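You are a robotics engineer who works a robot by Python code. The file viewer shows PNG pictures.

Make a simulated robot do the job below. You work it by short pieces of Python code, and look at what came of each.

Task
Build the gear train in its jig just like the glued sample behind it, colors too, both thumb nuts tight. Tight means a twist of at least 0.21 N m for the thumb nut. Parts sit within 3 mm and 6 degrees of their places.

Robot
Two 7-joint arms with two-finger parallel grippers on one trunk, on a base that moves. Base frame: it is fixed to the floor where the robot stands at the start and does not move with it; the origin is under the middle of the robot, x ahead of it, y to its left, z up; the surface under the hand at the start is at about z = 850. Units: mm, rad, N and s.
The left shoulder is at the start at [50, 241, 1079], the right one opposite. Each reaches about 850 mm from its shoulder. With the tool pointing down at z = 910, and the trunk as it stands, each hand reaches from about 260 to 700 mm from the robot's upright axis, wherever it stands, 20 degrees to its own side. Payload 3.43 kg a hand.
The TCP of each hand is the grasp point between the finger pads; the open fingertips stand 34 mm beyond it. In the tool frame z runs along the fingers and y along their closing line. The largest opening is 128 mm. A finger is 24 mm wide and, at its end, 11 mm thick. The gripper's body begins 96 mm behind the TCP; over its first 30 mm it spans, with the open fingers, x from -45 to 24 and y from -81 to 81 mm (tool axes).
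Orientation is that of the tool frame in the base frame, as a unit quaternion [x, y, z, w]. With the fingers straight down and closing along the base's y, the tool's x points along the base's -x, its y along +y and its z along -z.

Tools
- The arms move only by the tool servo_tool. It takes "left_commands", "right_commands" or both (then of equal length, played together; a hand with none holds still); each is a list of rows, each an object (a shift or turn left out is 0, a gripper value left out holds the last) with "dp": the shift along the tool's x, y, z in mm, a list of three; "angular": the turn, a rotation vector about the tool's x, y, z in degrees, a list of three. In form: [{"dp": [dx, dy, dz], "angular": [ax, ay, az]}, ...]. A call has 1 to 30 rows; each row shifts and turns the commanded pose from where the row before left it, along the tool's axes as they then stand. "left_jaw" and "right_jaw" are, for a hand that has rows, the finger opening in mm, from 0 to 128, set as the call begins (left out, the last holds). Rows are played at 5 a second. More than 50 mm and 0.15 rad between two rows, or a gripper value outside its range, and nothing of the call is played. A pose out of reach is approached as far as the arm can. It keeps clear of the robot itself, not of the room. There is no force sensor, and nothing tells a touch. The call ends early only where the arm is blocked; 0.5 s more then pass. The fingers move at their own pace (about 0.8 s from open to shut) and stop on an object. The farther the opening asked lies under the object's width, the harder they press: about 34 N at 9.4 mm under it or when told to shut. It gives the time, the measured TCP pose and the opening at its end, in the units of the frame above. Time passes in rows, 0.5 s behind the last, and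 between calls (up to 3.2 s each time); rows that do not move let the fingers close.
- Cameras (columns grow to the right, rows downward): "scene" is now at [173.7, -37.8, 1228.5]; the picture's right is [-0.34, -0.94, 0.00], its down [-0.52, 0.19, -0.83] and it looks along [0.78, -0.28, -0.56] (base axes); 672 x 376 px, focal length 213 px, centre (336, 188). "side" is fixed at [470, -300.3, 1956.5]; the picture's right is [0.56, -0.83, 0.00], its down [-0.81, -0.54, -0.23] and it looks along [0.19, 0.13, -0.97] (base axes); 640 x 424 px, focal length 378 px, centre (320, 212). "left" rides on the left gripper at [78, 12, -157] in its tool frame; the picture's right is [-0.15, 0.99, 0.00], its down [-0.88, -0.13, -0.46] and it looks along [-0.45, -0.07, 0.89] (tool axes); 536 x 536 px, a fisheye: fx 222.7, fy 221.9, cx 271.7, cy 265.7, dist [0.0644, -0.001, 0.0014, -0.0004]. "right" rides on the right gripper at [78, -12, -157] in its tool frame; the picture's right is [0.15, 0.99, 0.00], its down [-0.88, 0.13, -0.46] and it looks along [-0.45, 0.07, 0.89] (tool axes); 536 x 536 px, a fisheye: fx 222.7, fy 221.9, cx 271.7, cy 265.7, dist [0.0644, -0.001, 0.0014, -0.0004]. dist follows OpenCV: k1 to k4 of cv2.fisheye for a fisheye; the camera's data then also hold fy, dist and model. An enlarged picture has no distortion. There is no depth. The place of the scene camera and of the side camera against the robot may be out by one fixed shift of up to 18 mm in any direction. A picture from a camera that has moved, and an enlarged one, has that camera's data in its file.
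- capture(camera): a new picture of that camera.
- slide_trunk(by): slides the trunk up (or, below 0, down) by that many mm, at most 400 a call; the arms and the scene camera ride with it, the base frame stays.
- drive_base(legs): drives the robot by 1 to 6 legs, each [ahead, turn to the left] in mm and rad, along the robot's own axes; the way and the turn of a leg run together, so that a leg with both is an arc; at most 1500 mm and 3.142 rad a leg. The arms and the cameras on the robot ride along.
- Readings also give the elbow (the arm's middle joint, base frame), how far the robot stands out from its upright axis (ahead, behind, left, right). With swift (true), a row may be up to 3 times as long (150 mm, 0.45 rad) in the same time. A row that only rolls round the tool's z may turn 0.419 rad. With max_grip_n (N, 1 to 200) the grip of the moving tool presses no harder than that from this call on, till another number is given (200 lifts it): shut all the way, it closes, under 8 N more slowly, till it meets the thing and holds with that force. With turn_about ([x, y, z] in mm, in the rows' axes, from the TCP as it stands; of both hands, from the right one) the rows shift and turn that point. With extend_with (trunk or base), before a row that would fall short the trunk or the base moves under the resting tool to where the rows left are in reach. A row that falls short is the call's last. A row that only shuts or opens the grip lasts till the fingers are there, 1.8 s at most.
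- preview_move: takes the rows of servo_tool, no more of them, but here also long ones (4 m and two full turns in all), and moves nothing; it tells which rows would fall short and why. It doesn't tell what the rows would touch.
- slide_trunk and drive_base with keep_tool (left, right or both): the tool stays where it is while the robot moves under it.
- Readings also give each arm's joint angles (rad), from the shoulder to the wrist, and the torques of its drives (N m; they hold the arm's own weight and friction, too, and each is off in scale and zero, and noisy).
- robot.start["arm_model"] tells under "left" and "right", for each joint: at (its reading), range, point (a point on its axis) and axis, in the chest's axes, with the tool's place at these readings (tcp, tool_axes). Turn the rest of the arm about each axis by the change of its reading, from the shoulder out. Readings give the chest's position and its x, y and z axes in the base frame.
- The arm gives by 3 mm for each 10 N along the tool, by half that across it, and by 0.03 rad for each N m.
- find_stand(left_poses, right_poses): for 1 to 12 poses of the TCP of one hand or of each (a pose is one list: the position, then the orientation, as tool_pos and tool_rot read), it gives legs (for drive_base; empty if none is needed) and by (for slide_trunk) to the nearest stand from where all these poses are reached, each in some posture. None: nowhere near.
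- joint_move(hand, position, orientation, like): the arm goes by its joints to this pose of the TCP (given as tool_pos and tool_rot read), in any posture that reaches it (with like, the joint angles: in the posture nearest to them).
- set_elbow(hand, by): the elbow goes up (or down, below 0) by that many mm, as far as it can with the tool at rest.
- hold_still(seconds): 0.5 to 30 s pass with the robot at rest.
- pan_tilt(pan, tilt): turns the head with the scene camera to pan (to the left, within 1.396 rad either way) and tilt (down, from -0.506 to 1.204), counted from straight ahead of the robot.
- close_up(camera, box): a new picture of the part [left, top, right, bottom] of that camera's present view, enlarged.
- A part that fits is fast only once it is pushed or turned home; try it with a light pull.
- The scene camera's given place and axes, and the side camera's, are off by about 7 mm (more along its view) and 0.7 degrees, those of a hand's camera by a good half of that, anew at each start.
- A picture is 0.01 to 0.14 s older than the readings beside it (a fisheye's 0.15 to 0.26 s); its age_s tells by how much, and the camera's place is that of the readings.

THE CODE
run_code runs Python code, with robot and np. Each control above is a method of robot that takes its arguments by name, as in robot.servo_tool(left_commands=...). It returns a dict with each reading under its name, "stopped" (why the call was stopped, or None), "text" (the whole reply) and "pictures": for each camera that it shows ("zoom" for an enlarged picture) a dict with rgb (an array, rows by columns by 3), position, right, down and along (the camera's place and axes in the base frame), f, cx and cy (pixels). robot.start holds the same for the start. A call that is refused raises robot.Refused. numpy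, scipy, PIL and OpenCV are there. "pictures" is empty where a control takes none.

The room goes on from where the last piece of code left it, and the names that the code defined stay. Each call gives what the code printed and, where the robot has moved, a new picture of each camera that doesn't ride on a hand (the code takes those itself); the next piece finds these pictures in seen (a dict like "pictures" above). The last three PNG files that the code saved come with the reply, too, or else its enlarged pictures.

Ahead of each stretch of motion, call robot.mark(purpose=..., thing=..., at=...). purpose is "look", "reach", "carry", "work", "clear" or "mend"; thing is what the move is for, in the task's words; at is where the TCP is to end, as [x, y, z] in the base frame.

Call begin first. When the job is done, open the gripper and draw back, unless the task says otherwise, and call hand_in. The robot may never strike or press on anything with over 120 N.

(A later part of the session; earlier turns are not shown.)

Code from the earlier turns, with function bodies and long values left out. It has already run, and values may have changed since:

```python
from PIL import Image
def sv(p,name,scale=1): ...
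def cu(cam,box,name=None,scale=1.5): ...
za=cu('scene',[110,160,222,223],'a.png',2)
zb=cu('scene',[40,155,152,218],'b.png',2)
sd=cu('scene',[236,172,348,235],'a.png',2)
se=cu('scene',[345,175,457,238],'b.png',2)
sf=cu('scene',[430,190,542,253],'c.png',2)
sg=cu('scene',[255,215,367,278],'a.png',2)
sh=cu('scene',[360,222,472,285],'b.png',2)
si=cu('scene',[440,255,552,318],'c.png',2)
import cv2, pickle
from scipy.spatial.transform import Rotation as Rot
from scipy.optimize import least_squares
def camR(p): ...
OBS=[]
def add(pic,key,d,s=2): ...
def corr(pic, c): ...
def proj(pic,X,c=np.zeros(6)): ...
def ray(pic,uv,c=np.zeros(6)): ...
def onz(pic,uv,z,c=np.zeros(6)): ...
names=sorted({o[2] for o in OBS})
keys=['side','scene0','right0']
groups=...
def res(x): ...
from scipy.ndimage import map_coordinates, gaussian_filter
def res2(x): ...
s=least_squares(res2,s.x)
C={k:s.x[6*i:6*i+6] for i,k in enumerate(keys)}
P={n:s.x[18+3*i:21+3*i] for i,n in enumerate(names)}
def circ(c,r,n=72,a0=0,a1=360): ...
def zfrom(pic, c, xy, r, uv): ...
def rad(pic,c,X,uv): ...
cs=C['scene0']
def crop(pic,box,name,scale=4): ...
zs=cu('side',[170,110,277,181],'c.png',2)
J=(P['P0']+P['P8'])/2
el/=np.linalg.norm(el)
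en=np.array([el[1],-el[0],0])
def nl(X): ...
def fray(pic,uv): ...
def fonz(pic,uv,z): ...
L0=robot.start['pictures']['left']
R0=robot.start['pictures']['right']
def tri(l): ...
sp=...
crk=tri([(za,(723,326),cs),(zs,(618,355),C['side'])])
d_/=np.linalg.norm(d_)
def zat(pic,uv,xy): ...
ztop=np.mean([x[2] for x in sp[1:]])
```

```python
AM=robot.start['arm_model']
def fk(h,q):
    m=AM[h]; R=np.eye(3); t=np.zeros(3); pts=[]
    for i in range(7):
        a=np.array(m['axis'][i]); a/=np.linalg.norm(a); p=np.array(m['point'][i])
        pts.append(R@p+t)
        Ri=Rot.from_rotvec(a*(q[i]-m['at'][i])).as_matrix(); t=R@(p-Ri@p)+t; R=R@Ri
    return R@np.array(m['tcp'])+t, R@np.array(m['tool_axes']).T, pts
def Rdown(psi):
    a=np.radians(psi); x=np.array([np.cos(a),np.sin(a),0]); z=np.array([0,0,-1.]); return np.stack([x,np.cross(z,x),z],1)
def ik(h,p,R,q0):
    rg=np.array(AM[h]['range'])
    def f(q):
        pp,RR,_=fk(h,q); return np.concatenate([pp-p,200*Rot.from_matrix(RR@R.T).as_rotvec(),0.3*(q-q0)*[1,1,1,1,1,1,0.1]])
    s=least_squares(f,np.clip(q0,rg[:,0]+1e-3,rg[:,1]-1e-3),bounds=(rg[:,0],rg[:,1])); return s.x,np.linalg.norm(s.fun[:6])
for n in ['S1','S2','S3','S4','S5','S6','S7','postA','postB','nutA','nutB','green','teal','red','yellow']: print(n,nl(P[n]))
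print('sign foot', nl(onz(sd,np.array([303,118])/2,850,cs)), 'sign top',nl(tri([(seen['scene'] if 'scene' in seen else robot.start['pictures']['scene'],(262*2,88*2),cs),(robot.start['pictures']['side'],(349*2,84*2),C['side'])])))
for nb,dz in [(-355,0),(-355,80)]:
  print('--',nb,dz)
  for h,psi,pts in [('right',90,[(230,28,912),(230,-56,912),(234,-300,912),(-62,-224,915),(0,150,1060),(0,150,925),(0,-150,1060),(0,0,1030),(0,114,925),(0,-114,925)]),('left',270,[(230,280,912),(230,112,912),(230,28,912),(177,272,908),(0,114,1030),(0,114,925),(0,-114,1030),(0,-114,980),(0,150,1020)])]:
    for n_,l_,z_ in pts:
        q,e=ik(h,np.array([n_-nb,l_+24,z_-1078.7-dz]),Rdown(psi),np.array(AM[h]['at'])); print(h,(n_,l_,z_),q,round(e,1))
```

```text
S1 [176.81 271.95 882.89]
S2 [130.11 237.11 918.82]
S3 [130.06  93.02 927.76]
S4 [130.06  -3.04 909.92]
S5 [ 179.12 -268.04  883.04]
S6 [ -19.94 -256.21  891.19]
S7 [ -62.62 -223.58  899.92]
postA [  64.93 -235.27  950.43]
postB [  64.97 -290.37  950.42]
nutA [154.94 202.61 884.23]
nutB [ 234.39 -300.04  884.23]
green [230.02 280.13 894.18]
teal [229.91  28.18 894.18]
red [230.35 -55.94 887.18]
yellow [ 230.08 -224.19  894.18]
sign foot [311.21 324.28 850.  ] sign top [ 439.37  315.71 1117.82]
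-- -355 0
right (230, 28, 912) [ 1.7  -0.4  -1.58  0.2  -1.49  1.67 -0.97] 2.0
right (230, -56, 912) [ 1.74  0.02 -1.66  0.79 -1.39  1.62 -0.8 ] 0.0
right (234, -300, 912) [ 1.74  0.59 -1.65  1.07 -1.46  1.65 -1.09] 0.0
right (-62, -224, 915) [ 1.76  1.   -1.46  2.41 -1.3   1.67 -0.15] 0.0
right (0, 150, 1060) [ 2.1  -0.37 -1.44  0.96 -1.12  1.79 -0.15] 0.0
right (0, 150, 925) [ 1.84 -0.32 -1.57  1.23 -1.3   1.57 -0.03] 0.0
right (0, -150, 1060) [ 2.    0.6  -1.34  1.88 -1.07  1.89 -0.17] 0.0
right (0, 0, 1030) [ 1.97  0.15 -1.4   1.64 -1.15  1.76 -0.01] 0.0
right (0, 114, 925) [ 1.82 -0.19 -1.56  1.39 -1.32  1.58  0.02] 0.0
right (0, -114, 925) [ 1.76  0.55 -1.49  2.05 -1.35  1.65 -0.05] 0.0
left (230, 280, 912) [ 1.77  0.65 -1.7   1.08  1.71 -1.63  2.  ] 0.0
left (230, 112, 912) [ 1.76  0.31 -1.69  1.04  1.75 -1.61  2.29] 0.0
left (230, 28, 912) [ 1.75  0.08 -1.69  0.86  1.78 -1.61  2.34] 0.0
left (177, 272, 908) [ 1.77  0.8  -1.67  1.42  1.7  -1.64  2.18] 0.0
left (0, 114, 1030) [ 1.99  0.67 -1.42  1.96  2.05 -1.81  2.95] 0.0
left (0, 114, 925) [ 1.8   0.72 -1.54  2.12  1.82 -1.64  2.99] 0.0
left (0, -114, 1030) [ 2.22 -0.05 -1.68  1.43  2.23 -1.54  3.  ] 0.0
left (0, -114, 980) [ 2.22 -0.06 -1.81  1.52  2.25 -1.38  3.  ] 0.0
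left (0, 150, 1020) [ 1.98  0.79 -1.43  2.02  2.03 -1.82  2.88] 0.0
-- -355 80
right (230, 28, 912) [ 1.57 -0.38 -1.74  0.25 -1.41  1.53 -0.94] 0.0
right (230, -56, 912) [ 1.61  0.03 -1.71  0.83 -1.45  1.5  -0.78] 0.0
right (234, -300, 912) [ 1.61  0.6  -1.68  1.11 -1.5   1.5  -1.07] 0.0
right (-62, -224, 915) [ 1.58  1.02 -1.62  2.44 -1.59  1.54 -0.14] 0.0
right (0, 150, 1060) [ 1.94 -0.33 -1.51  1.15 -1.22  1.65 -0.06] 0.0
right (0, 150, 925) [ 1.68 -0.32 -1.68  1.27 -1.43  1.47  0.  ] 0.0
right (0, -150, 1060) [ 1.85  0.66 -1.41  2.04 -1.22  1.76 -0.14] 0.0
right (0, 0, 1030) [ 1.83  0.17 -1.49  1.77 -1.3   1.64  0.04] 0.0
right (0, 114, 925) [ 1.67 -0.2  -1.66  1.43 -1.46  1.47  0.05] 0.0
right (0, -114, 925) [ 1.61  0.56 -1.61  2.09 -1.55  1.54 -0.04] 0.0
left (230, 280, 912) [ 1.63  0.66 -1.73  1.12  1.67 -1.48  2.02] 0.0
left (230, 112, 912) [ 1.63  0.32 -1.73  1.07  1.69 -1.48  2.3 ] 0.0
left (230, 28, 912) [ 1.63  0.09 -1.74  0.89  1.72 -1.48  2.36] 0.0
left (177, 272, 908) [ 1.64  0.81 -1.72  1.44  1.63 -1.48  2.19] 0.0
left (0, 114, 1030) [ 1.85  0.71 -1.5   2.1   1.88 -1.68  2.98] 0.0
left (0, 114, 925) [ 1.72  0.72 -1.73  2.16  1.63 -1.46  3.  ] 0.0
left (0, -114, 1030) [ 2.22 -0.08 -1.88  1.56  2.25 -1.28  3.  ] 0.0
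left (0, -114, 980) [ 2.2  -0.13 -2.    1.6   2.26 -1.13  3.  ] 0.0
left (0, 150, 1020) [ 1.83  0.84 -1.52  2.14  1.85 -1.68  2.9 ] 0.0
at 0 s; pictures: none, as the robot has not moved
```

```python
zr=cu('side',[295,235,402,306]); zj=cu('side',[215,255,322,326])
la=cu('left',[40,210,150,320]); 
print(robot.find_stand(right_poses=[list(P['nutB'][:2])+[912,0,1,0,0], list(P['S7'][:2])+[915,0,1,0,0]], left_poses=[list(P['green'][:2])+[918,0,1,0,0]])['text'])
robot.mark(purpose='reach',thing='gear train kit',at=[330,-315,1110])
r=robot.drive_base(legs=[[103,-0.440]]); print(r['text'])
r=robot.pan_tilt(pan=0.0,tilt=0.8); print(r['text']); last=r
```

```text
legs: [[225.0, 0.0], [0.0, -0.524]]
by: -100.0
t: 2.0
left_tool_pos: [473.9, -30.8, 1089.9]
left_tool_rot: [0.227, 0.974, 0.0, 0.0]
left_width: 127.7
left_joint angles: [2.096, 0.695, -1.346, 1.895, 2.171, -1.936, 1.363]
left_joint torques: [10.98, -0.27, 5.08, -2.97, 0.01, -0.05, 0.06]
left_elbow: [529.5, 239.9, 1205.1]
right_tool_pos: [326.6, -321.9, 1109.2]
right_tool_rot: [0.227, 0.974, 0.0, 0.001]
right_width: 127.9
right_joint angles: [2.087, 0.7, -1.272, 1.866, -0.953, 2.011, -1.77]
right_joint torques: [7.54, -1.56, 4.9, -3.36, -0.04, 0.21, -0.03]
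right_elbow: [150.9, -522.7, 1204.3]
trunk travel left (down, up): [-250.0, 151.0]
robot x, y, heading: [101.1, -23.0, -0.46]
stands out: [383.0, 280.0, 488.0, 493.0]
chest position: [101.1, -23.4, 1079.0]
chest axes: [[0.8971, -0.4417, -0.0002], [0.4417, 0.8971, 0.0001], [0.0001, -0.0002, 1.0]]
head pan, tilt: [-0.349, 0.592]
t: 3.2
left_tool_pos: [474.1, -30.8, 1090.1]
left_tool_rot: [0.227, 0.974, 0.0, 0.0]
left_width: 127.7
left_joint angles: [2.098, 0.695, -1.346, 1.895, 2.171, -1.936, 1.363]
left_joint torques: [10.52, -0.9, 4.83, -3.3, -0.07, -0.01, 0.04]
left_elbow: [526.9, 244.1, 1209.4]
right_tool_pos: [326.6, -321.8, 1109.3]
right_tool_rot: [0.227, 0.974, 0.0, 0.001]
right_width: 127.9
right_joint angles: [2.087, 0.7, -1.272, 1.868, -0.953, 2.011, -1.77]
right_joint torques: [7.82, -1.02, 4.95, -3.15, -0.04, 0.16, 0.01]
right_elbow: [150.9, -522.7, 1204.3]
trunk travel left (down, up): [-250.0, 151.0]
robot x, y, heading: [101.4, -23.1, -0.46]
stands out: [383.0, 280.0, 489.0, 493.0]
chest position: [101.3, -23.3, 1079.1]
chest axes: [[0.897, -0.4421, 0.0], [0.4421, 0.897, 0.0], [0.0, 0.0, 1.0]]
head pan, tilt: [0.0, 0.801]
at 3 s; pictures: scene, side, 027_zoom.png, 028_zoom.png, 029_zoom.png
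```

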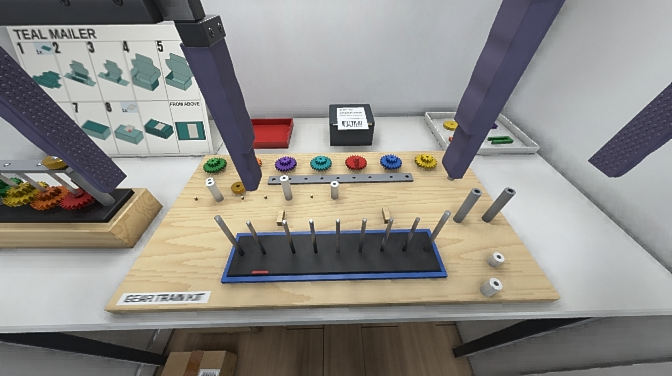

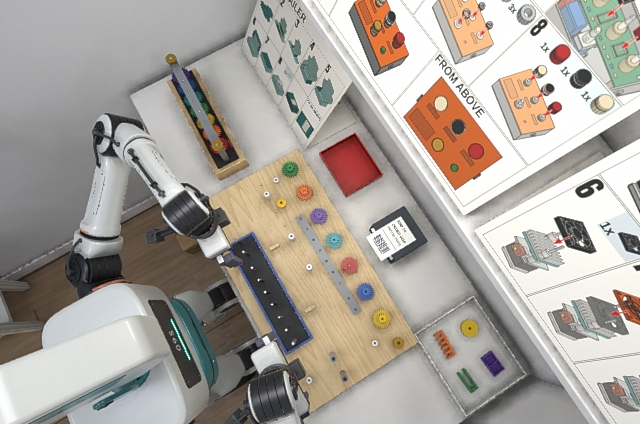

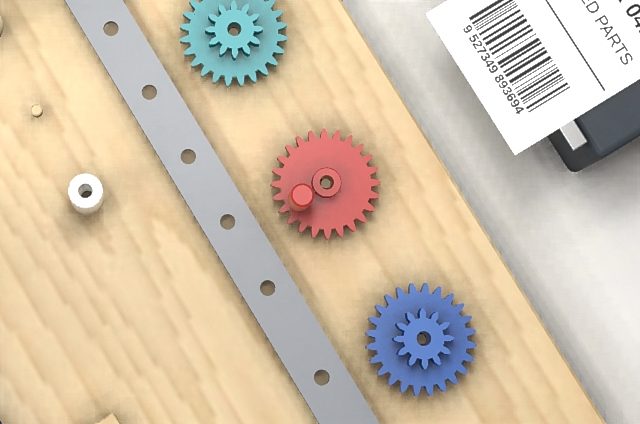

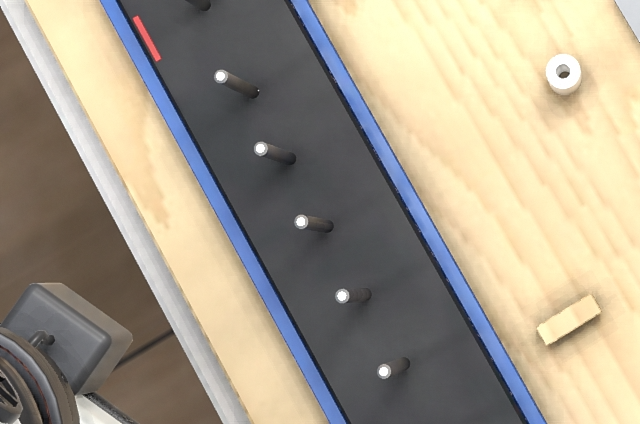

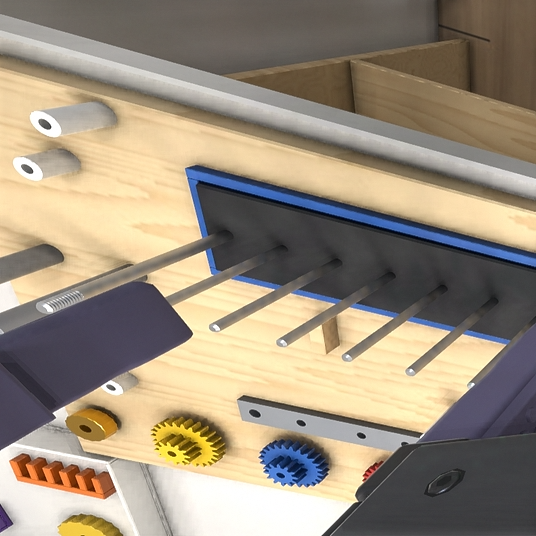

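```python
RBM=np.stack([en,el,[0,0,1.]],1); OBM=np.array([J[0],J[1],0.])   # base = RBM@M+OBM
toB=lambda X: np.asarray(X,float)@RBM.T+OBM
toM=lambda X: (np.asarray(X,float)-OBM)@RBM
ZB=870.6
W={n:toM(P[n]) for n in names}
for i,s_ in enumerate([150,114,66,30,-6,-42,-78,-114,-150]): print(i,W['P%d'%i],s_)
def shape(n):
    # circles (r,dz,polarity) ; polarity +1: brighter outside
    if n in('P0','P8'): return [(2.8,0,0),(4.0,-1.2,0)]
    if n[0]=='P': return [(1.8,0,0),(3.0,-1.2,0)]
    if n[0]=='S': return [(3.35,0,1)]
    if n[:4]=='post': return [(4.4,0,1)]
    if n[:3]=='nut': return [(4.25,0,1)]
    if n in('B1','B9'): return [(4.5,0,1)]
    if n[0]=='B': return [(3.6,0,1)]
    if n[:3]=='peg': return [(2.4,0,0)]
    if n=='crank': return [(4.6,0,0)]
    return [(3.3,0,1)]
def readpose(pic): return toM(pic['position']), RBM.T@camR(pic)
def pj(pic,pose,X):
    Y=(np.asarray(X,float)-pose[0])@pose[1]
    if 'dist' in pic:
        r=np.hypot(Y[...,0],Y[...,1])+1e-9; th=np.arctan2(r,Y[...,2]); k=pic['dist']; td=th*(1+k[0]*th**2+k[1]*th**4+k[2]*th**6+k[3]*th**8)
        return np.stack([pic['cx']+pic['f']*td*Y[...,0]/r,pic['cy']+pic['fy']*td*Y[...,1]/r],-1)
    return np.stack([pic['cx']+pic['f']*Y[...,0]/Y[...,2], pic['cy']+pic.get('fy',pic['f'])*Y[...,1]/Y[...,2]],-1)
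def bray(pic,pose,uv):
    d=pose[1]@np.array([(uv[0]-pic['cx'])/pic['f'],(uv[1]-pic['cy'])/pic['f'],1]); return d/np.linalg.norm(d)
def bz(pic,pose,uv,z):
    d=bray(pic,pose,uv); return pose[0]+d*(z-pose[0][2])/d[2]
def app(pose,c): return pose[0]+pose[1]@c[:3], pose[1]@Rot.from_rotvec(np.radians(c[3:])).as_matrix()
def grads(pic):
    if 'g' not in pic:
        im=pic['rgb'].astype(np.float32)
        pic['g']=(np.stack([gaussian_filter(im[...,k],0.9,order=(0,1)) for k in range(3)],-1),np.stack([gaussian_filter(im[...,k],0.9,order=(1,0)) for k in range(3)],-1))
    return pic['g']
def samp(G,uv):
    sh=uv.shape[:-1]; m=(uv.reshape(-1,2)-0.5).astype(np.float32)
    return np.stack([map_coordinates(G[...,k],[m[:,1],m[:,0]],order=1,mode='constant') for k in range(G.shape[-1])],-1).reshape(sh+(G.shape[-1],))
def curves(pic,pose,X,shp,N=40):
    U=[];Nn=[];Po=[]
    a=np.linspace(0,2*np.pi,N,endpoint=False)
    for r,dz,pol in shp:
        f=lambda a: pj(pic,pose,X+np.stack([r*np.cos(a),r*np.sin(a),dz+0*a],1))
        u=f(a); t=f(a+1e-3)-u; n=np.stack([t[:,1],-t[:,0]],1); n/=np.linalg.norm(n,axis=1)[:,None]
        n*=np.sign(((u-u.mean(0))*n).sum(1))[:,None]; U.append(u);Nn.append(n);Po.append(np.full(N,pol))
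    return np.concatenate(U),np.concatenate(Nn),np.concatenate(Po)
def escore(pic,U,Nn,Po,sh):
    gx,gy=grads(pic); uv=U[None]+sh[:,None]
    g=samp(gx,uv)*Nn[None,:,0,None]+samp(gy,uv)*Nn[None,:,1,None]
    m=np.sqrt((g**2).mean(-1)); m=np.where((Po[None]==0)|(g.mean(-1)*Po[None]>0),m,0)
    return np.sqrt(m+0.25).mean(1)-0.5
def find(pic,pose,X,shp,R=14):
    U,Nn,Po=curves(pic,pose,X,shp); c=pj(pic,pose,X); b=np.zeros(2)
    for rr,st in [(R,1),(1,.25),(.25,.06)]:
        g=np.arange(-rr,rr+1e-6,st); sh=b+np.stack(np.meshgrid(g,g),-1).reshape(-1,2); s=escore(pic,U,Nn,Po,sh); b=sh[s.argmax()]
    return c+b,s.max(),U+b
def zooms(cam,base,pose,pts,size=100):
    H,Wd=base['rgb'].shape[:2]; sw=size if 'dist' in base else Wd/6.; shh=sw*H/Wd
    uv={n:pj(base,pose,X) for n,X in pts.items() if ((X-pose[0])@pose[1])[2]>30}
    uv={n:u for n,u in uv.items() if 8<u[0]<Wd-8 and 8<u[1]<H-8 and ('dist' not in base or np.hypot(u[0]-base['cx'],u[1]-base['cy'])<200)}
    out=[]
    while uv:
        n0=next(iter(uv)); grp=[n0]
        for n in sorted(uv,key=lambda n:np.linalg.norm(uv[n]-uv[n0]))[1:]:
            A=np.array([uv[k] for k in grp+[n]])
            if np.ptp(A[:,0])<sw-24 and np.ptp(A[:,1])<shh-24: grp.append(n)
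        A=np.array([uv[k] for k in grp]); c=(A.max(0)+A.min(0))/2; c=np.clip(c,[sw/2,shh/2],[Wd-sw/2,H-shh/2])
        z=robot.close_up(camera=cam,box=[int(round(v)) for v in [c[0]-sw/2,c[1]-shh/2,c[0]+sw/2,c[1]+shh/2]])['pictures']['zoom']
        out.append((z,grp))
        for k in grp: del uv[k]
    return out
def tile(pic,c,curve,label,h=32,s=3):
    im=np.pad(pic['rgb'],((h,h),(h,h),(0,0))); x,y=np.clip(np.round(c).astype(int),0,[pic['rgb'].shape[1],pic['rgb'].shape[0]])
    t=cv2.resize(np.ascontiguousarray(im[y:y+2*h,x:x+2*h]),None,fx=s,fy=s,interpolation=cv2.INTER_CUBIC)
    for u in curve[::2]: cv2.circle(t,tuple(int(v) for v in (u-[x-h,y-h])*s),1,(255,0,255),-1)
    cv2.putText(t,label,(2,14),0,0.5,(255,0,0),2); return t
def sheet(tiles,name,nc=7):
    while len(tiles)%nc: tiles=tiles+[tiles[0]*0]
    Image.fromarray(np.concatenate([np.concatenate(tiles[i:i+nc],1) for i in range(0,len(tiles),nc)],0)).save(name)
def grab(cam): return robot.capture(camera=cam)['pictures'][cam]
CC={'left':np.zeros(6),'right':C['right0'].copy(),'scene':C['scene0'].copy()}
def survey(cam,pts,name,R=22,c=None):
    base=grab(cam); pose=app(readpose(base),CC[cam] if c is None else c); ob={}; T=[]
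    for z,grp in zooms(cam,base,pose,pts):
        for n in grp:
            u,sc,cv=find(z,pose,pts[n],shape(n),R); ob[n]=(z,u,sc); T.append(tile(z,u,cv,'%s %.1f'%(n,sc)))
    sheet(T,name); return dict(cam=cam,base=base,ob=ob,read=readpose(base))
allp={n:W[n] for n in W if n[:2]!='Bc' and n[0]!='J' and n not in('red1','red2')}
s1=survey('scene',allp,'a.png')
near=lambda keys:{n:W[n] for n in keys}
l1=survey('left',near(['P%d'%i for i in range(9)]+['S4','S3','S2','peg1','peg2','peg3','peg4','nutA']),'b.png',R=30)
r1=survey('right',near(['P%d'%i for i in range(9)]+['S4','S6','S7','postA','postB','S5','peg4']),'c.png',R=30)
```

```text
0 [ -0.   149.99 982.88] 150
1 [ -0.01 114.06 969.94] 114
2 [  0.16  66.06 969.96] 66
3 [  0.07  29.96 969.94] 30
4 [  0.1   -6.08 969.95] -6
5 [  0.1  -41.99 969.94] -42
6 [  0.03 -77.98 969.92] -78
7 [   0.04 -113.93  969.93] -114
8 [  -0.   -149.99  982.9 ] -150
at 3 s; pictures: a.png, b.png, c.png
```

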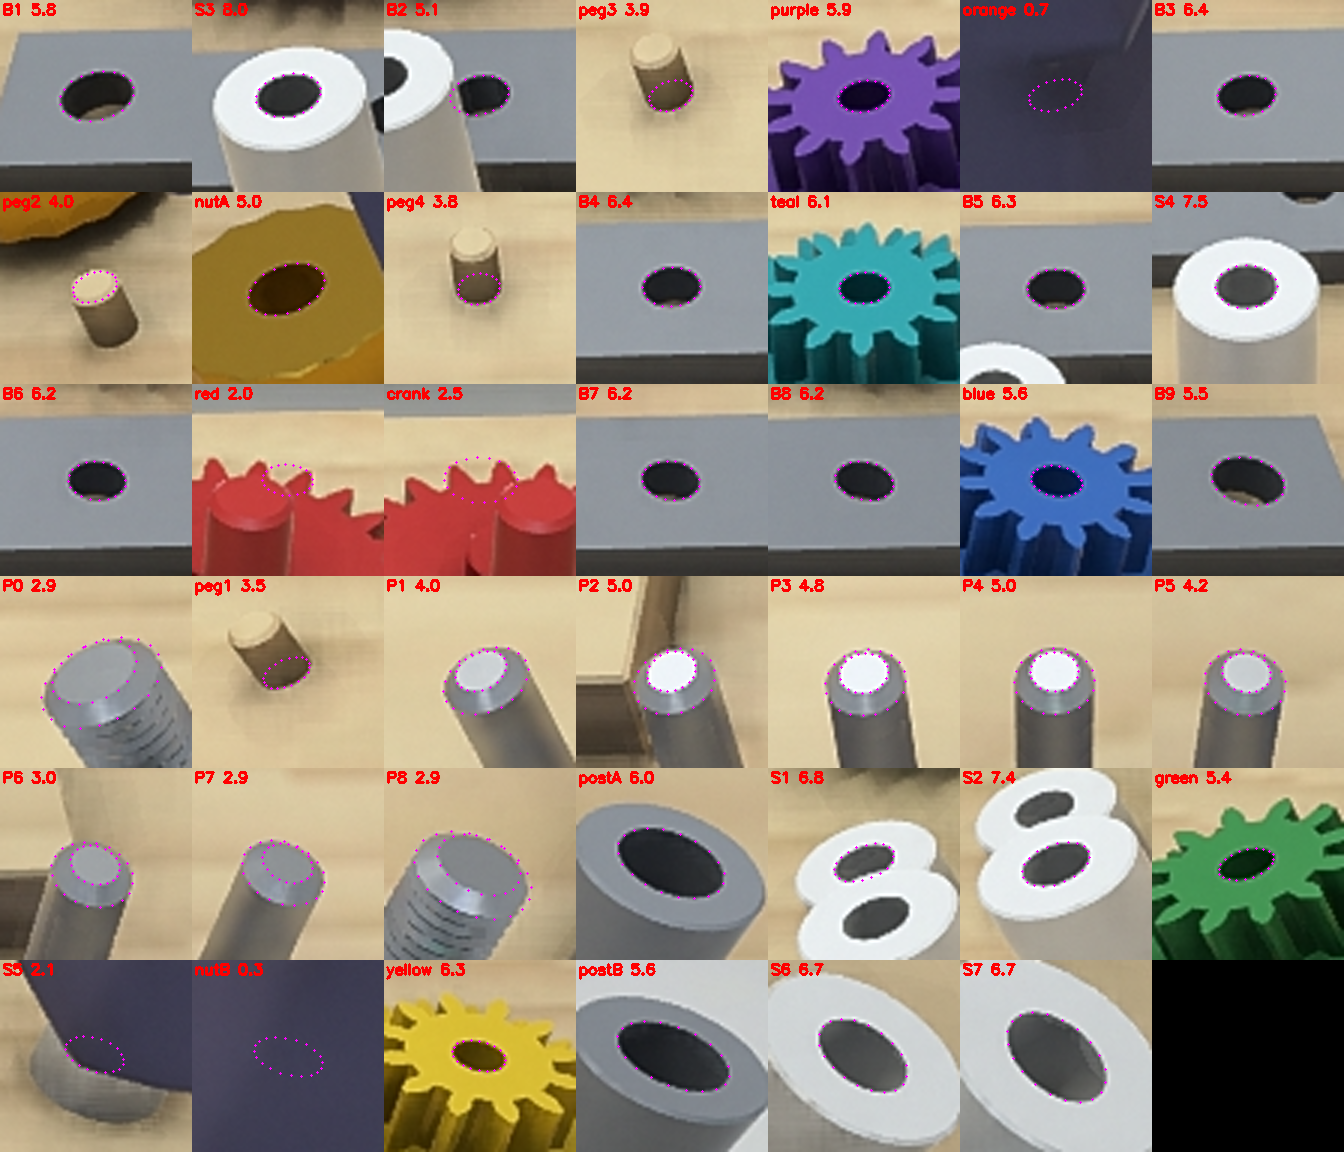

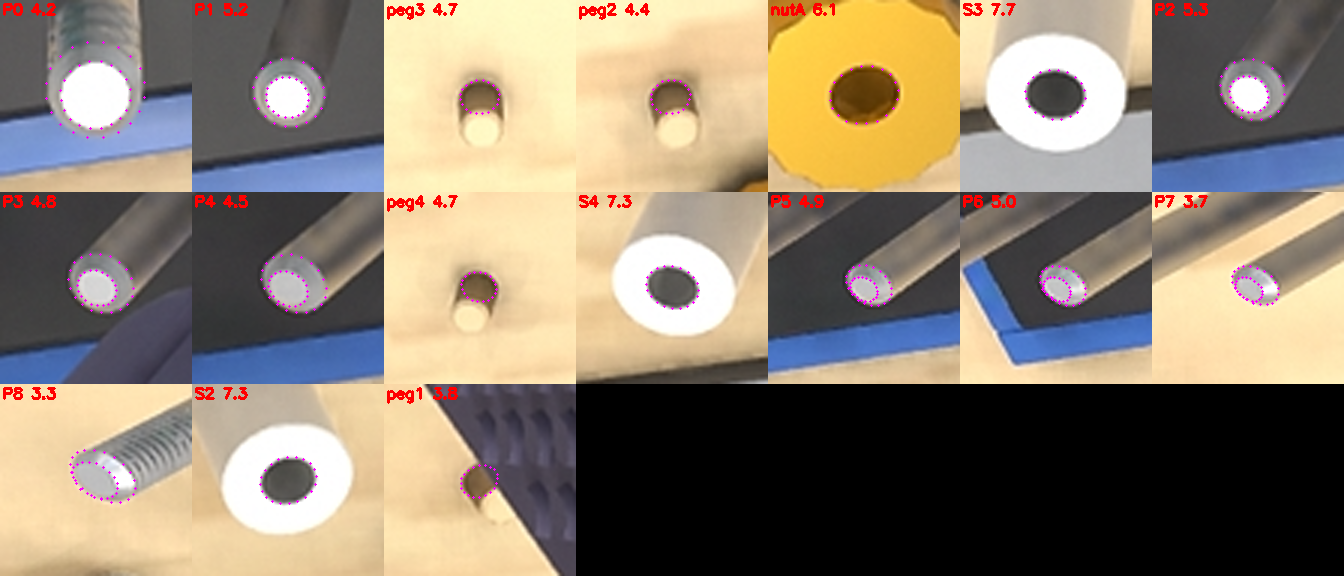

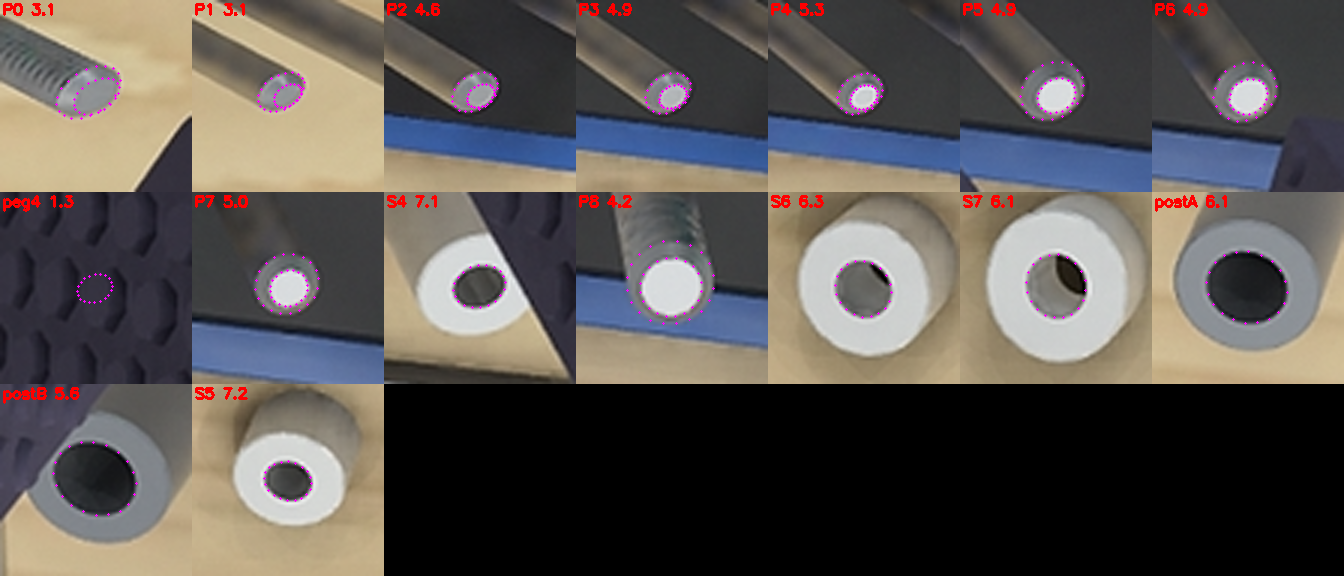

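```python
_shape=shape
def shape(n):
    if n in('P0','P8'): return [(2.8,0,0),(3.85,-1.05,0)]
    return _shape(n)
PL=[150,114,66,30,-6,-42,-78,-114,-150]
for i in range(9): W['P%d'%i][:2]=[0,PL[i]]
# refine the first shots
shots={}
for key,cam in [('side','side'),('scene0','scene'),('right0','right')]:
    ob=[]
    for pic,k,n,u,v in OBS:
        if k!=key or n[:2]=='Bc' or n[0]=='J' or n in('red1','red2') or n[:3]=='peg': continue
        pose=app(readpose(pic),C[k])
        if n=='crank': ob.append((n,pic,np.array([u,v]))); continue
        uv,sc,_=find(pic,pose,W[n],shape(n),3); ob.append((n,pic,uv))
    shots[key]=dict(read=readpose(pic),ob=ob,c=C[key].copy(),cam=cam)
pose=app(readpose(zr),C['side'])
for n in ['red','teal','blue','B4','B5','B6','B7','B8','S4']: shots['side']['ob'].append((n,zr,find(zr,pose,W[n],shape(n),3)[0]))
bad=dict(s1=['orange','red','crank','S5','nutB','B2','S1'],l1=[],r1=[])
for key,S in [('s1',s1),('l1',l1),('r1',r1)]:
    pose=app(S['read'],CC[S['cam']])
    shots[key]=dict(read=S['read'],cam=S['cam'],c=CC[S['cam']].copy(),ob=[(n,z,find(z,pose,W[n],shape(n),30)[0] if n in('P0','P8') else u) for n,(z,u,sc) in S['ob'].items() if n not in bad[key] and n[:3]!='peg'])
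fr=[n for n in allp if n[0]!='P' and n[:3]!='peg']; sk=list(shots)
def unpack(x):
    Q={n:x[6*len(sk)+3*i:6*len(sk)+3*i+3] for i,n in enumerate(fr)}
    for i in range(9): Q['P%d'%i]=np.array([0,PL[i],970+(x[-1] if i in(0,8) else 0)])
    return Q
def resM(x):
    Q=unpack(x); r=[]
    for i,k in enumerate(sk):
        pose=app(shots[k]['read'],x[6*i:6*i+6])
        for n,pic,uv in shots[k]['ob']: r+=list((pj(pic,pose,Q[n])-uv)/0.3)
    for g in groups[2:6]:
        z=np.array([Q[n][2] for n in g if n in Q]); r+=list((z-z.mean())/0.02)
    r.append((Q['red'][2]-887.2)/2)
    return np.array(r)
x0=np.concatenate([shots[k]['c'] for k in sk]+[W[n] for n in fr]+[[13]])
s=least_squares(resM,x0,loss='soft_l1'); print('rms px',0.3*np.sqrt(np.mean(s.fun**2)))
W.update({n:np.array(v) for n,v in unpack(s.x).items()})
for i,k in enumerate(sk):
    shots[k]['c']=s.x[6*i:6*i+6].copy(); p=app(shots[k]['read'],shots[k]['c']); shots[k]['pose']=p
    print(k,shots[k]['c'],'dM',p[0]-shots[k]['read'][0],np.degrees(Rot.from_matrix(p[1]@shots[k]['read'][1].T).as_rotvec()))
print({n:W[n] for n in fr+['P0']})
def toolpose(r,h): return toM(r[h+'_tool_pos']), RBM.T@Rot.from_quat(r[h+'_tool_rot']).as_matrix()
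for h,S,S0 in [('left',l1,L0),('right',r1,R0)]:
    for rr,pic in [(robot.start,S0),(last,S['base'])]:
        tp=toolpose(rr,h); cp=readpose(pic); print(h,(cp[0]-tp[0])@tp[1],np.round((tp[1].T@cp[1]).T,4).tolist())
fz={}
for h,boxes in [('left',[[150,215,240,305],[310,205,400,295]]),('right',[[150,195,240,285],[300,215,390,305]])]:
    fz[h]=[cu(h,b) for b in boxes]
Image.fromarray(np.concatenate([np.concatenate([z['rgb'] for z in fz[h]],1) for h in fz],0)).save('a.png')
```

```text
rms px 0.08572021894203811
side [-158.89  494.6  -522.66   12.21  -18.92  154.61] dM [255.17 -20.19 691.03] [  38.02   40.04 -146.16]
scene0 [ 146.04  -56.24   13.16   26.04  -38.67 -151.25] dM [-117.74   96.94  -37.47] [-100.57  -35.86  116.82]
right0 [-0.08  0.23  0.16  0.11  0.24 -0.03] dM [ 0.27  0.09 -0.03] [0.11 0.2  0.13]
s1 [ -3.23 -10.76  11.93  -0.31   0.06   0.56] dM [16.07  2.99 -1.08] [ 0.35  0.3  -0.44]
l1 [-1.46  1.45 -3.37 -0.11  0.03 -0.37] dM [-0.48 -1.41  3.66] [-0.16 -0.08  0.35]
r1 [-1.96  1.5   2.4  -0.05  0.2  -0.02] dM [ 2.67 -1.62 -1.45] [ 0.18 -0.03  0.1 ]
{'B1': array([180.47, 132.75, 875.73]), 'B2': array([180.62,  96.84, 875.73]), 'B3': array([180.71,  60.77, 875.73]), 'B4': array([180.82,  24.77, 875.73]), 'B5': array([180.93, -11.21, 875.73]), 'B6': array([181.01, -47.21, 875.73]), 'B7': array([181.12, -83.24, 875.73]), 'B8': array([ 181.35, -131.24,  875.73]), 'B9': array([ 181.4 , -167.25,  875.73]), 'S1': array([176.59, 272.01, 881.9 ]), 'S2': array([129.84, 236.97, 917.88]), 'S3': array([129.9 ,  93.01, 926.87]), 'S4': array([129.9 ,  -2.97, 908.77]), 'S5': array([ 178.93, -267.94,  881.82]), 'S6': array([ -20.05, -255.91,  891.04]), 'S7': array([ -62.74, -223.29,  900.07]), 'blue': array([ 229.85, -139.97,  892.67]), 'crank': array([214.59, -55.64, 907.45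]), 'green': array([229.85, 280.04, 892.67]), 'nutA': array([154.93, 202.65, 882.81]), 'nutB': array([ 234.04, -299.95,  882.81]), 'orange': array([229.89, 196.03, 892.67]), 'postA': array([  64.95, -234.95,  949.95]), 'postB': array([  64.98, -289.94,  949.95]), 'purple': array([229.82, 112.03, 892.67]), 'red': array([229.83, -56.01, 887.2 ]), 'teal': array([229.85,  28.02, 892.67]), 'yellow': array([ 229.89, -223.97,  892.67]), 'P0': array([  0.  , 150.  , 982.96])}
left [  76.38   11.95 -157.5 ] [[-0.1476, 0.9891, -0.0007], [-0.8808, -0.1317, -0.4549], [-0.45, -0.0665, 0.8906]]
left [  75.92   11.08 -157.9 ] [[-0.1459, 0.9893, -0.0004], [-0.8805, -0.13, -0.4558], [-0.451, -0.0662, 0.8901]]
right [  77.3  -11.3 -156.8] [[0.146, 0.9893, 0.0004], [-0.8798, 0.1301, -0.4572], [-0.4524, 0.0664, 0.8894]]
right [  78.69  -10.66 -158.56] [[0.1468, 0.9892, 0.0004], [-0.8817, 0.131, -0.4532], [-0.4483, 0.0662, 0.8914]]
at 3 s; pictures: a.png
```

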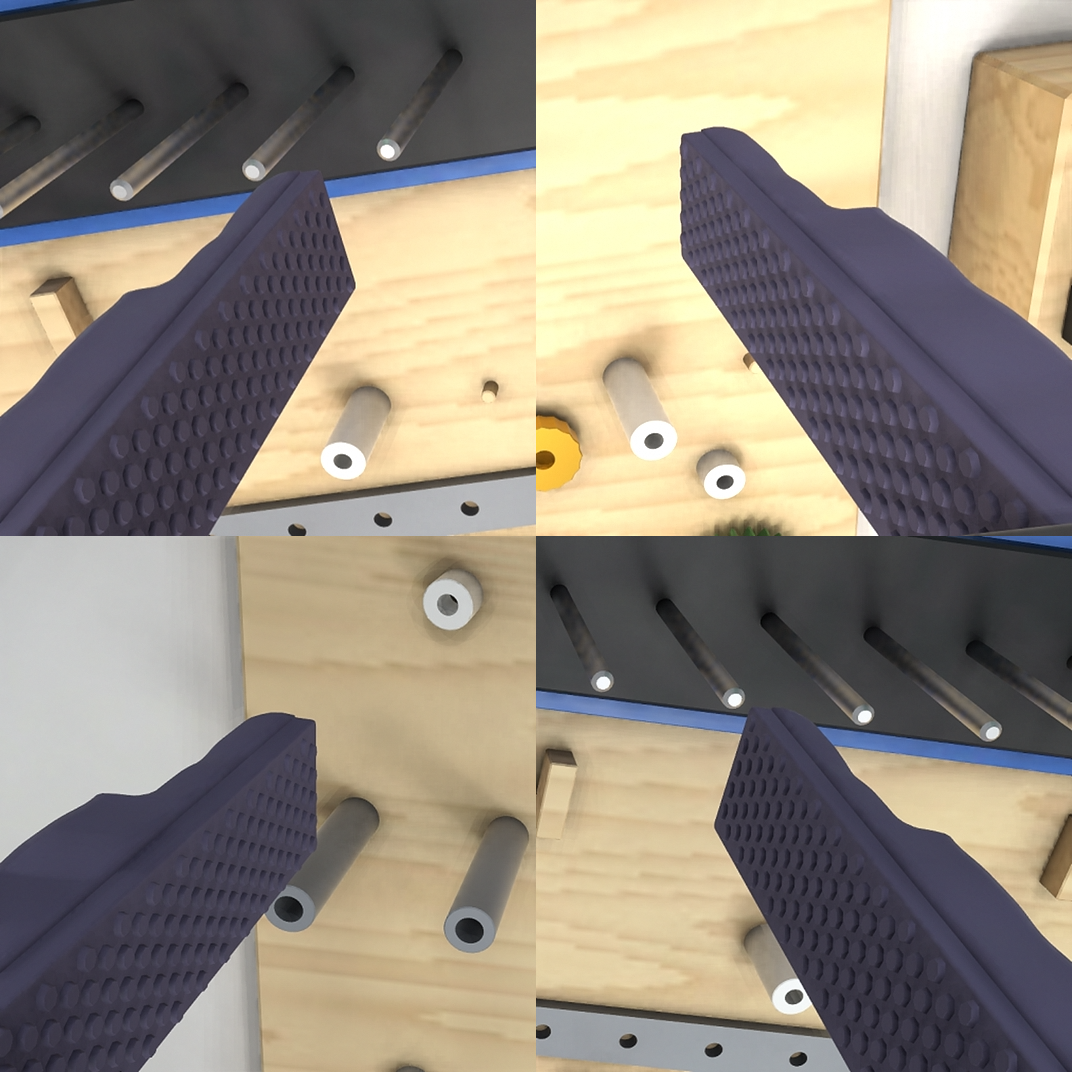

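```python
sp_=shots['s1']['pose']; sz=[]; T=[]
for h in ['left','right']:
    tp=toolpose(last,h)
    for sg_ in(-1,1):
        X=tp[0]+tp[1]@np.array([0,64*sg_,34]); u=pj(s1['base'],sp_,X)
        z=cu('scene',[int(u[0]-56),int(u[1]-31),int(u[0]+56),int(u[1]+32)]); sz.append(z); im=z['rgb'].copy()
        for sx in(-12,12):
            cv2.circle(im,tuple(int(v) for v in pj(z,sp_,tp[0]+tp[1]@np.array([sx,64*sg_,34]))),3,(255,0,0) if sx>0 else (0,255,0),-1)
        T.append(np.clip(255*(im/255.)**0.7,0,255).astype(np.uint8))
sheet(T,'a.png',2)
```

```text
at 3 s; pictures: a.png
```

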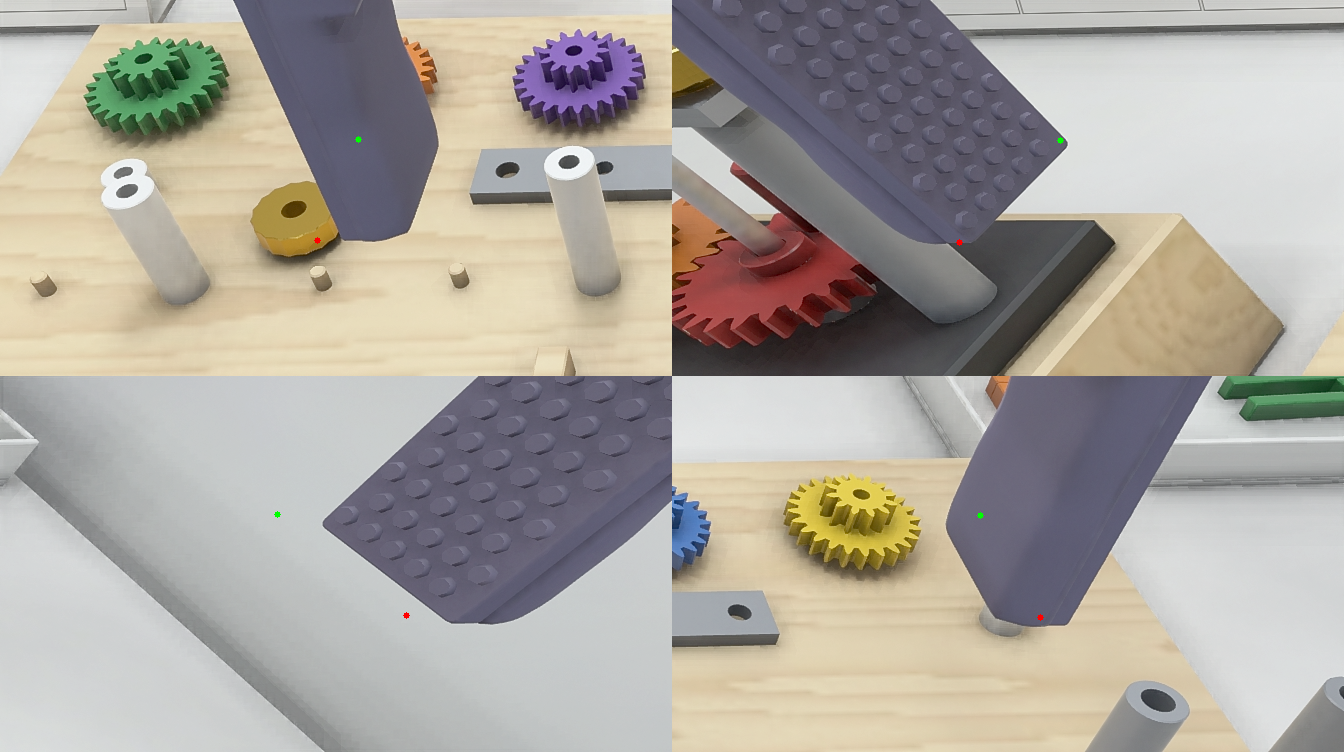

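```python
def tri2(l):
    A=np.zeros((3,3));b=np.zeros(3);Ms=[]
    for pic,pose,uv in l:
        d=bray(pic,pose,uv); M=np.eye(3)-np.outer(d,d); A+=M;b+=M@pose[0];Ms.append((M,pose[0]))
    X=np.linalg.solve(A,b); return X,max(np.linalg.norm(M@(X-p)) for M,p in Ms)
lp=shots['l1']['pose']; rp=shots['r1']['pose']
FT={}
FT['left']={(12,-1):tri2([(fz['left'][0],lp,(321,171)),(sz[0],sp_,(342,240))]),
 (12,1):tri2([(fz['left'][1],lp,(146,133)),(sz[1],sp_,(972-672,242))]),
 (-12,1):tri2([(fz['left'][1],lp,(146,257)),(sz[1],sp_,(1068-672,144))])}
FT['right']={(12,-1):tri2([(fz['right'][0],rp,(315,183)),(sz[2],sp_,(451,623-376))]),
 (-12,-1):tri2([(fz['right'][0],rp,(316,312)),(sz[2],sp_,(322,523-376))]),
 (12,1):tri2([(fz['right'][1],rp,(216,173)),(sz[3],sp_,(1067-672,625-376))])}
for h in FT:
    tp=toolpose(last,h)
    for k,(X,e) in FT[h].items(): print(h,k,X,round(e,2),(X-tp[0])@tp[1])
    z=np.mean([v[0][2] for v in FT[h].values()]); pp=lp if h=='left' else rp
    if h=='left': X=bz(fz[h][0],pp,(355,286),z)
    else: X=bz(fz[h][1],pp,(179,288),z)
    print(' 4th',X,(X-tp[0])@tp[1]); FT[h][(-12,-1) if h=='left' else (-12,1)]=(X,0)
    print(' cam in tool',(pp[0]-tp[0])@tp[1])
```

```text
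left (12, -1) [ -25.48   82.89 1056.91] 0.0 [ 12.63 -68.38  33.19]
left (12, 1) [ -23.73  212.27 1056.78] 0.21 [12.83 61.01 33.32]
left (-12, 1) [  -0.37  211.98 1056.77] 0.09 [-10.53  61.07  33.33]
 4th [  -2.36   82.21 1056.82] [-10.5  -68.71  33.28]
 cam in tool [  76.38    9.66 -161.56]
right (12, -1) [ -35.73 -243.21 1075.68] 0.29 [ 14.35 -68.39  33.56]
right (-12, -1) [ -12.34 -243.53 1075.82] 0.01 [ -9.04 -68.35  33.47]
right (12, 1) [ -33.59 -113.47 1076.02] 0.14 [14.18 61.37 33.28]
 4th [ -10.95 -113.88 1075.84] [-8.47 61.3  33.5 ]
 cam in tool [  76.    -12.24 -157.1 ]
at 3 s; pictures: none, as the robot has not moved
```

```python
HE={}; EST={}; BIAS={}; JAW={'left':128,'right':128}; HELD={'left':None,'right':None}; LOG=[]
for h,pp in [('left',lp),('right',rp)]:
    F={k:v[0] for k,v in FT[h].items()}; y=(F[12,1]+F[-12,1]-F[12,-1]-F[-12,-1]); y[2]=0; y/=np.linalg.norm(y)
    z=np.array([0,0,-1.]); R=np.stack([np.cross(y,z),y,z],1); p=np.mean(list(F.values()),0)-34*z
    HE[h]=((pp[0]-p)@R,R.T@pp[1]); EST[h]=(p,R); BIAS[h]=p-toolpose(last,h)[0]
    print(h,p,np.degrees(np.arctan2(R[1,0],R[0,0])),HE[h][0],BIAS[h])
DYAW=np.mean([Rot.from_matrix(EST[h][1]@toolpose(last,h)[1].T).as_rotvec()[2] for h in EST]); print('dyaw',np.degrees(DYAW))
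RY=Rot.from_rotvec([0,0,DYAW]).as_matrix()
def readtool(h,r=None):
    p,R=toolpose(r or last,h); p0=np.array([0,0,0.])
    return RY@p+OFF[h],RY@R
OFF={h:EST[h][0]-RY@toolpose(last,h)[0] for h in EST}; print(OFF)
def camof(h,T): return T[0]+T[1]@HE[h][0], T[1]@HE[h][1]
def toolof(h,c): R=c[1]@HE[h][1].T; return c[0]-R@HE[h][0],R
def psi(R): return np.degrees(np.arctan2(R[1,0],R[0,0]))%360
def tilt(R): return np.degrees(R[:2,2])
def occl(h,T,X,w,rr=4):
    c=HE[h][0]; Y=(X-T[0])@T[1]; t=np.linspace(0.05,0.99,150)[:,None]; Q=c+t*(Y-c); m=rr*t[:,0]+0.5
    ax,ay,z=np.abs(Q[:,0]),np.abs(Q[:,1]),Q[:,2]
    th=np.interp(z,[-96,-30,0,34],[24,22,15,11])
    if ((ax<12+m)&(ay>w/2-m)&(ay<w/2+th+m)&(z<34+m)&(z>-110)).any(): return True
    if ((Q[:,0]<26+m)&(Q[:,0]>-60)&(ay<90)&(z<-94+m)).any(): return True
    H=HELD[h]
    if H:
        for r_,z0,z1 in H['cyl']:
            if ((np.hypot(Q[:,0]-H['top'][0],Q[:,1]-H['top'][1])<r_+m)&(z>H['top'][2]+z0-m)&(z<H['top'][2]+z1+m)).any(): return True
    return False
FEAT=set(n for n in allp if n[:3]!='peg' and n not in('crank','red'))
def pnp(pose0,ob,sp=1.5,sr=0.25):
    def f(c):
        p=app(pose0,c); return np.concatenate([(pj(z,p,W[n])-u)/0.3 for n,(z,u) in ob.items()]+[c[:3]/sp,c[3:]/sr])
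    s=least_squares(f,np.zeros(6),loss='cauchy',f_scale=3); s=least_squares(f,s.x,loss='cauchy',f_scale=1.5)
    return app(pose0,s.x),{n:0.3*np.linalg.norm(s.fun[2*i:2*i+2]) for i,n in enumerate(ob)},np.sqrt(np.diag(np.linalg.inv(s.jac.T@s.jac)))
def locate(h,name='loc.png',nmax=14,excl=(),R=24,quiet=False):
    base=grab(h); T0=readtool(h); w=last[h+'_width']; c0=camof(h,T0); tip=T0[0]+34*T0[1][:,2]
    cand=[n for n in FEAT if n not in excl and not occl(h,T0,W[n],w) and ((W[n]-c0[0])@c0[1])[2]>0.62*np.linalg.norm(W[n]-c0[0])]
    cand=sorted(cand,key=lambda n:np.linalg.norm(W[n]-tip))[:nmax]
    zs_=zooms(h,base,c0,{n:W[n] for n in cand}); ob={}
    for z,grp in zs_:
        for n in grp:
            u,sc,cv=find(z,c0,W[n],shape(n),R)
            if sc>2.3: ob[n]=(z,u)
    c1,e,sd_=pnp(c0,ob); ob={}; TT=[]
    for z,grp in zs_:
        for n in grp:
            u,sc,cv=find(z,c1,W[n],shape(n),3); TT.append(tile(z,u,cv,'%s %.1f'%(n,sc),s=2))
            if sc>2.3 and np.linalg.norm(u-pj(z,c1,W[n]))<2: ob[n]=(z,u)
    c1,e,sd_=pnp(c0,ob); T=toolof(h,c1); sheet(TT,name,8)
    dr=np.degrees(Rot.from_matrix(T[1]@T0[1].T).as_rotvec())
    if not quiet: print('%s tcp'%h,T[0],'psi %.2f'%psi(T[1]),'tilt',tilt(T[1]),'| vs est',T[0]-EST[h][0],'| vs read',T[0]-T0[0],dr,'| n',len(ob),'/',len(cand),'med/max px %.2f %.2f'%(np.median(list(e.values())),max(e.values())),'sd',sd_[:3].max().round(2))
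    LOG.append((h,T,T0,EST[h],len(ob))); LOC[h]=dict(T=T,cam=c1,base=base,zs=zs_,ob=ob)
    if len(ob)>=4: EST[h]=T
    return T
LOC={}
def path(T0,wps,vmax=42,acc=14,rad=30,wmax=7.5,vend=None):
    """wps: list of (pos, psi or None[, vmax of that leg]); rounded corners, smooth speed. returns poses per row"""
    pts=[T0[0]]+[np.array(w[0],float) for w in wps]; a0=psi(T0[1]); an=[a0]
    for w in wps: an.append(an[-1] if w[1] is None else w[1]+(360*round((a0-w[1])/360) if len(w)<4 else 0))
    vl=[w[2] if len(w)>2 and w[2] else vmax for w in wps]
    Q=[np.r_[p,a] for p,a in zip(pts,an)]; D=[];V=[]; cur=Q[0]
    for i in range(1,len(Q)):
        if i<len(Q)-1:
            L0_=np.linalg.norm((Q[i]-Q[i-1])[:3])+1e-6; L1=np.linalg.norm((Q[i+1]-Q[i])[:3])+1e-6; r_=min(rad if np.isscalar(rad) else rad[i-1],L0_/2 if i>1 else L0_*0.9,L1/2 if i<len(Q)-2 else L1*0.9)
            a=Q[i]+(Q[i-1]-Q[i])*r_/L0_; b=Q[i]+(Q[i+1]-Q[i])*r_/L1
            t=np.linspace(0,1,80,endpoint=False)[:,None]; D+=list(cur+(a-cur)*t); V+=[vl[i-1]]*80
            t=t[::2]; D+=list((1-t)**2*a+2*t*(1-t)*Q[i]+t*t*b); V+=[min(max(vl[i-1],vl[i]),max(10,r_*1.0))]*40; cur=b
        else:
            t=np.linspace(0,1,80)[:,None]; D+=list(cur+(Q[i]-cur)*t); V+=[vl[i-1]]*80
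    D=np.array(D); V=np.array(V,float); d=np.diff(D,axis=0); dl=np.linalg.norm(d[:,:3],axis=1); ds=np.maximum(dl,np.abs(d[:,3])*vmax/wmax)+1e-9
    v=V.copy(); v[0]=v[-1]=0
    for i in range(1,len(v)): v[i]=min(v[i],np.sqrt(v[i-1]**2+2*acc*ds[i-1]))
    for i in range(len(v)-2,-1,-1): v[i]=min(v[i],np.sqrt(v[i+1]**2+2*acc*ds[i]))
    tt=np.r_[0,np.cumsum(2*ds/(v[1:]+v[:-1]+1e-9))]; N=max(1,int(np.ceil(tt[-1]))); ts=np.linspace(0,tt[-1],N+1)[1:]
    S=np.stack([np.interp(ts,tt,D[:,k]) for k in range(4)],1); e0=Rot.from_matrix(T0[1]@Rdown(a0).T).as_rotvec()
    return [(q[:3],Rot.from_rotvec(e0*max(0,1-(k+1)/min(N,4))).as_matrix()@Rdown(q[3])) for k,q in enumerate(S)]
def rows(T0,Ts):
    out=[]
    for T in Ts:
        out.append(dict(dp=[round(float(v),3) for v in (T[0]-T0[0])@T0[1]],angular=[round(float(v),4) for v in np.degrees(Rot.from_matrix(T0[1].T@T[1]).as_rotvec())])); T0=T
    return out
Z=dict(dp=[0,0,0],angular=[0,0,0])
def play(left=None,right=None,lj=None,rj=None,preview=False,**kw):
    global last
    Ts={h:t for h,t in [('left',left),('right',right)] if t is not None}; N=max(len(t) for t in Ts.values())
    RW={h:rows(EST[h],t)+[Z]*(N-len(t)) for h,t in Ts.items()}
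    if preview: print(N,'rows',robot.preview_move(**{h+'_commands':r[:30] for h,r in RW.items()})['text']); return
    for i in range(0,N,30):
        a={h+'_commands':r[i:i+30] for h,r in RW.items()}
        for h,j in [('left',lj),('right',rj)]:
            if j is not None and i==0: a[h+'_jaw']=j; JAW[h]=j
        last=robot.servo_tool(**a,**kw)
        if last['stopped']: print('STOPPED',last['text']); [EST.__setitem__(h,readtool(h)) for h in Ts]; raise RuntimeError('stopped')
    for h,t in Ts.items():
        EST[h]=t[-1]; T=readtool(h); print(' %s %d rows: read'%(h,N),T[0],'off',T[0]-EST[h][0],'psi %.1f'%psi(T[1]),'w',last[h+'_width'],'t',last['t'])
def mark(p,thing,pos): robot.mark(purpose=p,thing=thing,at=[round(float(v),1) for v in toB(pos)])
TL=path(EST['left'],[([176.6,272,950+34+20],170),([176.6,272,910+34],170)],rad=50); TR=path(EST['right'],[([179,-268,990+34],120),([179,-268,910+34],120)],rad=50)
print(np.array([np.r_[t[0],psi(t[1])] for t in TL])); print(np.array([np.r_[t[0],psi(t[1])] for t in TR]))
play(TL,TR,preview=True)
```

```text
left [ -12.99  147.34 1090.82] 179.17133238875635 [  75.26   13.47 -160.84] [-1.17 -3.73  0.72]
right [ -23.15 -178.52 1109.84] 179.21914462254452 [  73.63   -8.7  -156.41] [-2.74 -3.46  0.54]
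dyaw 0.06330298974622031
{'left': array([-1.  , -3.72,  0.72]), 'right': array([-2.94, -3.44,  0.54])}
[[  -7.57  150.9  1088.34  178.91]
 [   8.61  161.54 1080.93  178.13]
 [  35.58  179.27 1068.58  176.82]
 [  68.15  200.69 1053.66  175.25]
 [ 100.72  222.11 1038.75  173.67]
 [ 133.3   243.53 1023.83  172.09]
 [ 162.7   262.86 1002.23  170.67]
 [ 175.23  271.1   971.56  170.07]
 [ 176.6   272.    950.91  170.  ]
 [ 176.6   272.    944.    170.  ]]
[[ -19.33 -180.22 1108.22  178.1 ]
 [  -7.95 -185.25 1103.39  174.77]
 [  11.02 -193.65 1095.33  169.21]
 [  35.04 -204.28 1085.13  162.17]
 [  59.19 -214.97 1074.88  155.1 ]
 [  83.34 -225.66 1064.62  148.02]
 [ 107.49 -236.35 1054.37  140.95]
 [ 131.64 -247.04 1044.11  133.87]
 [ 155.79 -257.73 1030.41  126.8 ]
 [ 175.6  -266.49  999.69  121.  ]
 [ 179.   -268.    968.91  120.  ]
 [ 179.   -268.    950.23  120.  ]
 [ 179.   -268.    944.    120.  ]]
13 rows every row is in reach
at 3 s; pictures: scene, side
```

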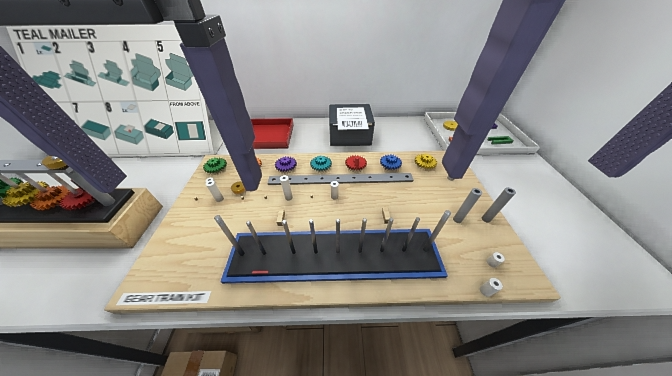

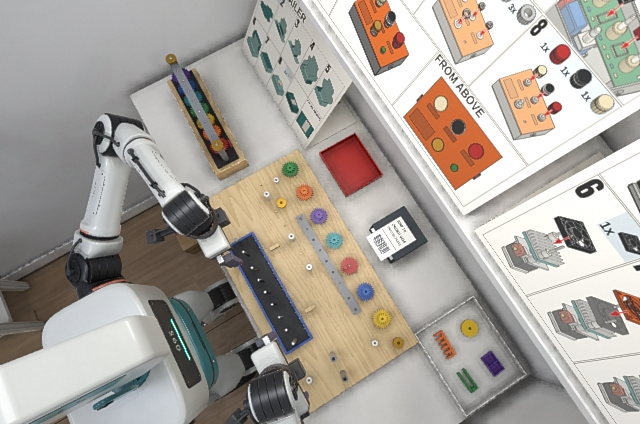

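```python
mark('reach','short spacer',[176.6,272,944])
play(TL,TR,lj=30,rj=30)
locate('left','a.png'); locate('right','b.png')
Image.fromarray(np.concatenate([LOC[h]['base']['rgb'] for h in ['left','right']],1)).save('c.png')
```

```text
left 13 rows: read [175.33 271.99 943.22] off [-1.27 -0.01 -0.78] psi 170.2 w 29.5 t 6.2
 right 13 rows: read [ 180.69 -268.61  943.44] off [ 1.69 -0.61 -0.56] psi 120.1 w 29.9 t 6.2
left tcp [173.93 271.69 942.95] psi 170.11 tilt [-0.12  0.22] | vs est [-2.67 -0.31 -1.05] | vs read [-1.4  -0.3  -0.27] [ 0.01 -0.02 -0.05] | n 10 / 12 med/max px 0.10 0.20 sd 0.21
right tcp [ 179.94 -268.72  943.37] psi 120.06 tilt [-0.07 -0.15] | vs est [ 0.94 -0.72 -0.63] | vs read [-0.75 -0.11 -0.07] [-0.15  0.07  0.01] | n 7 / 8 med/max px 0.19 0.25 sd 0.3
at 6 s; pictures: scene, side, a.png, b.png, c.png
```

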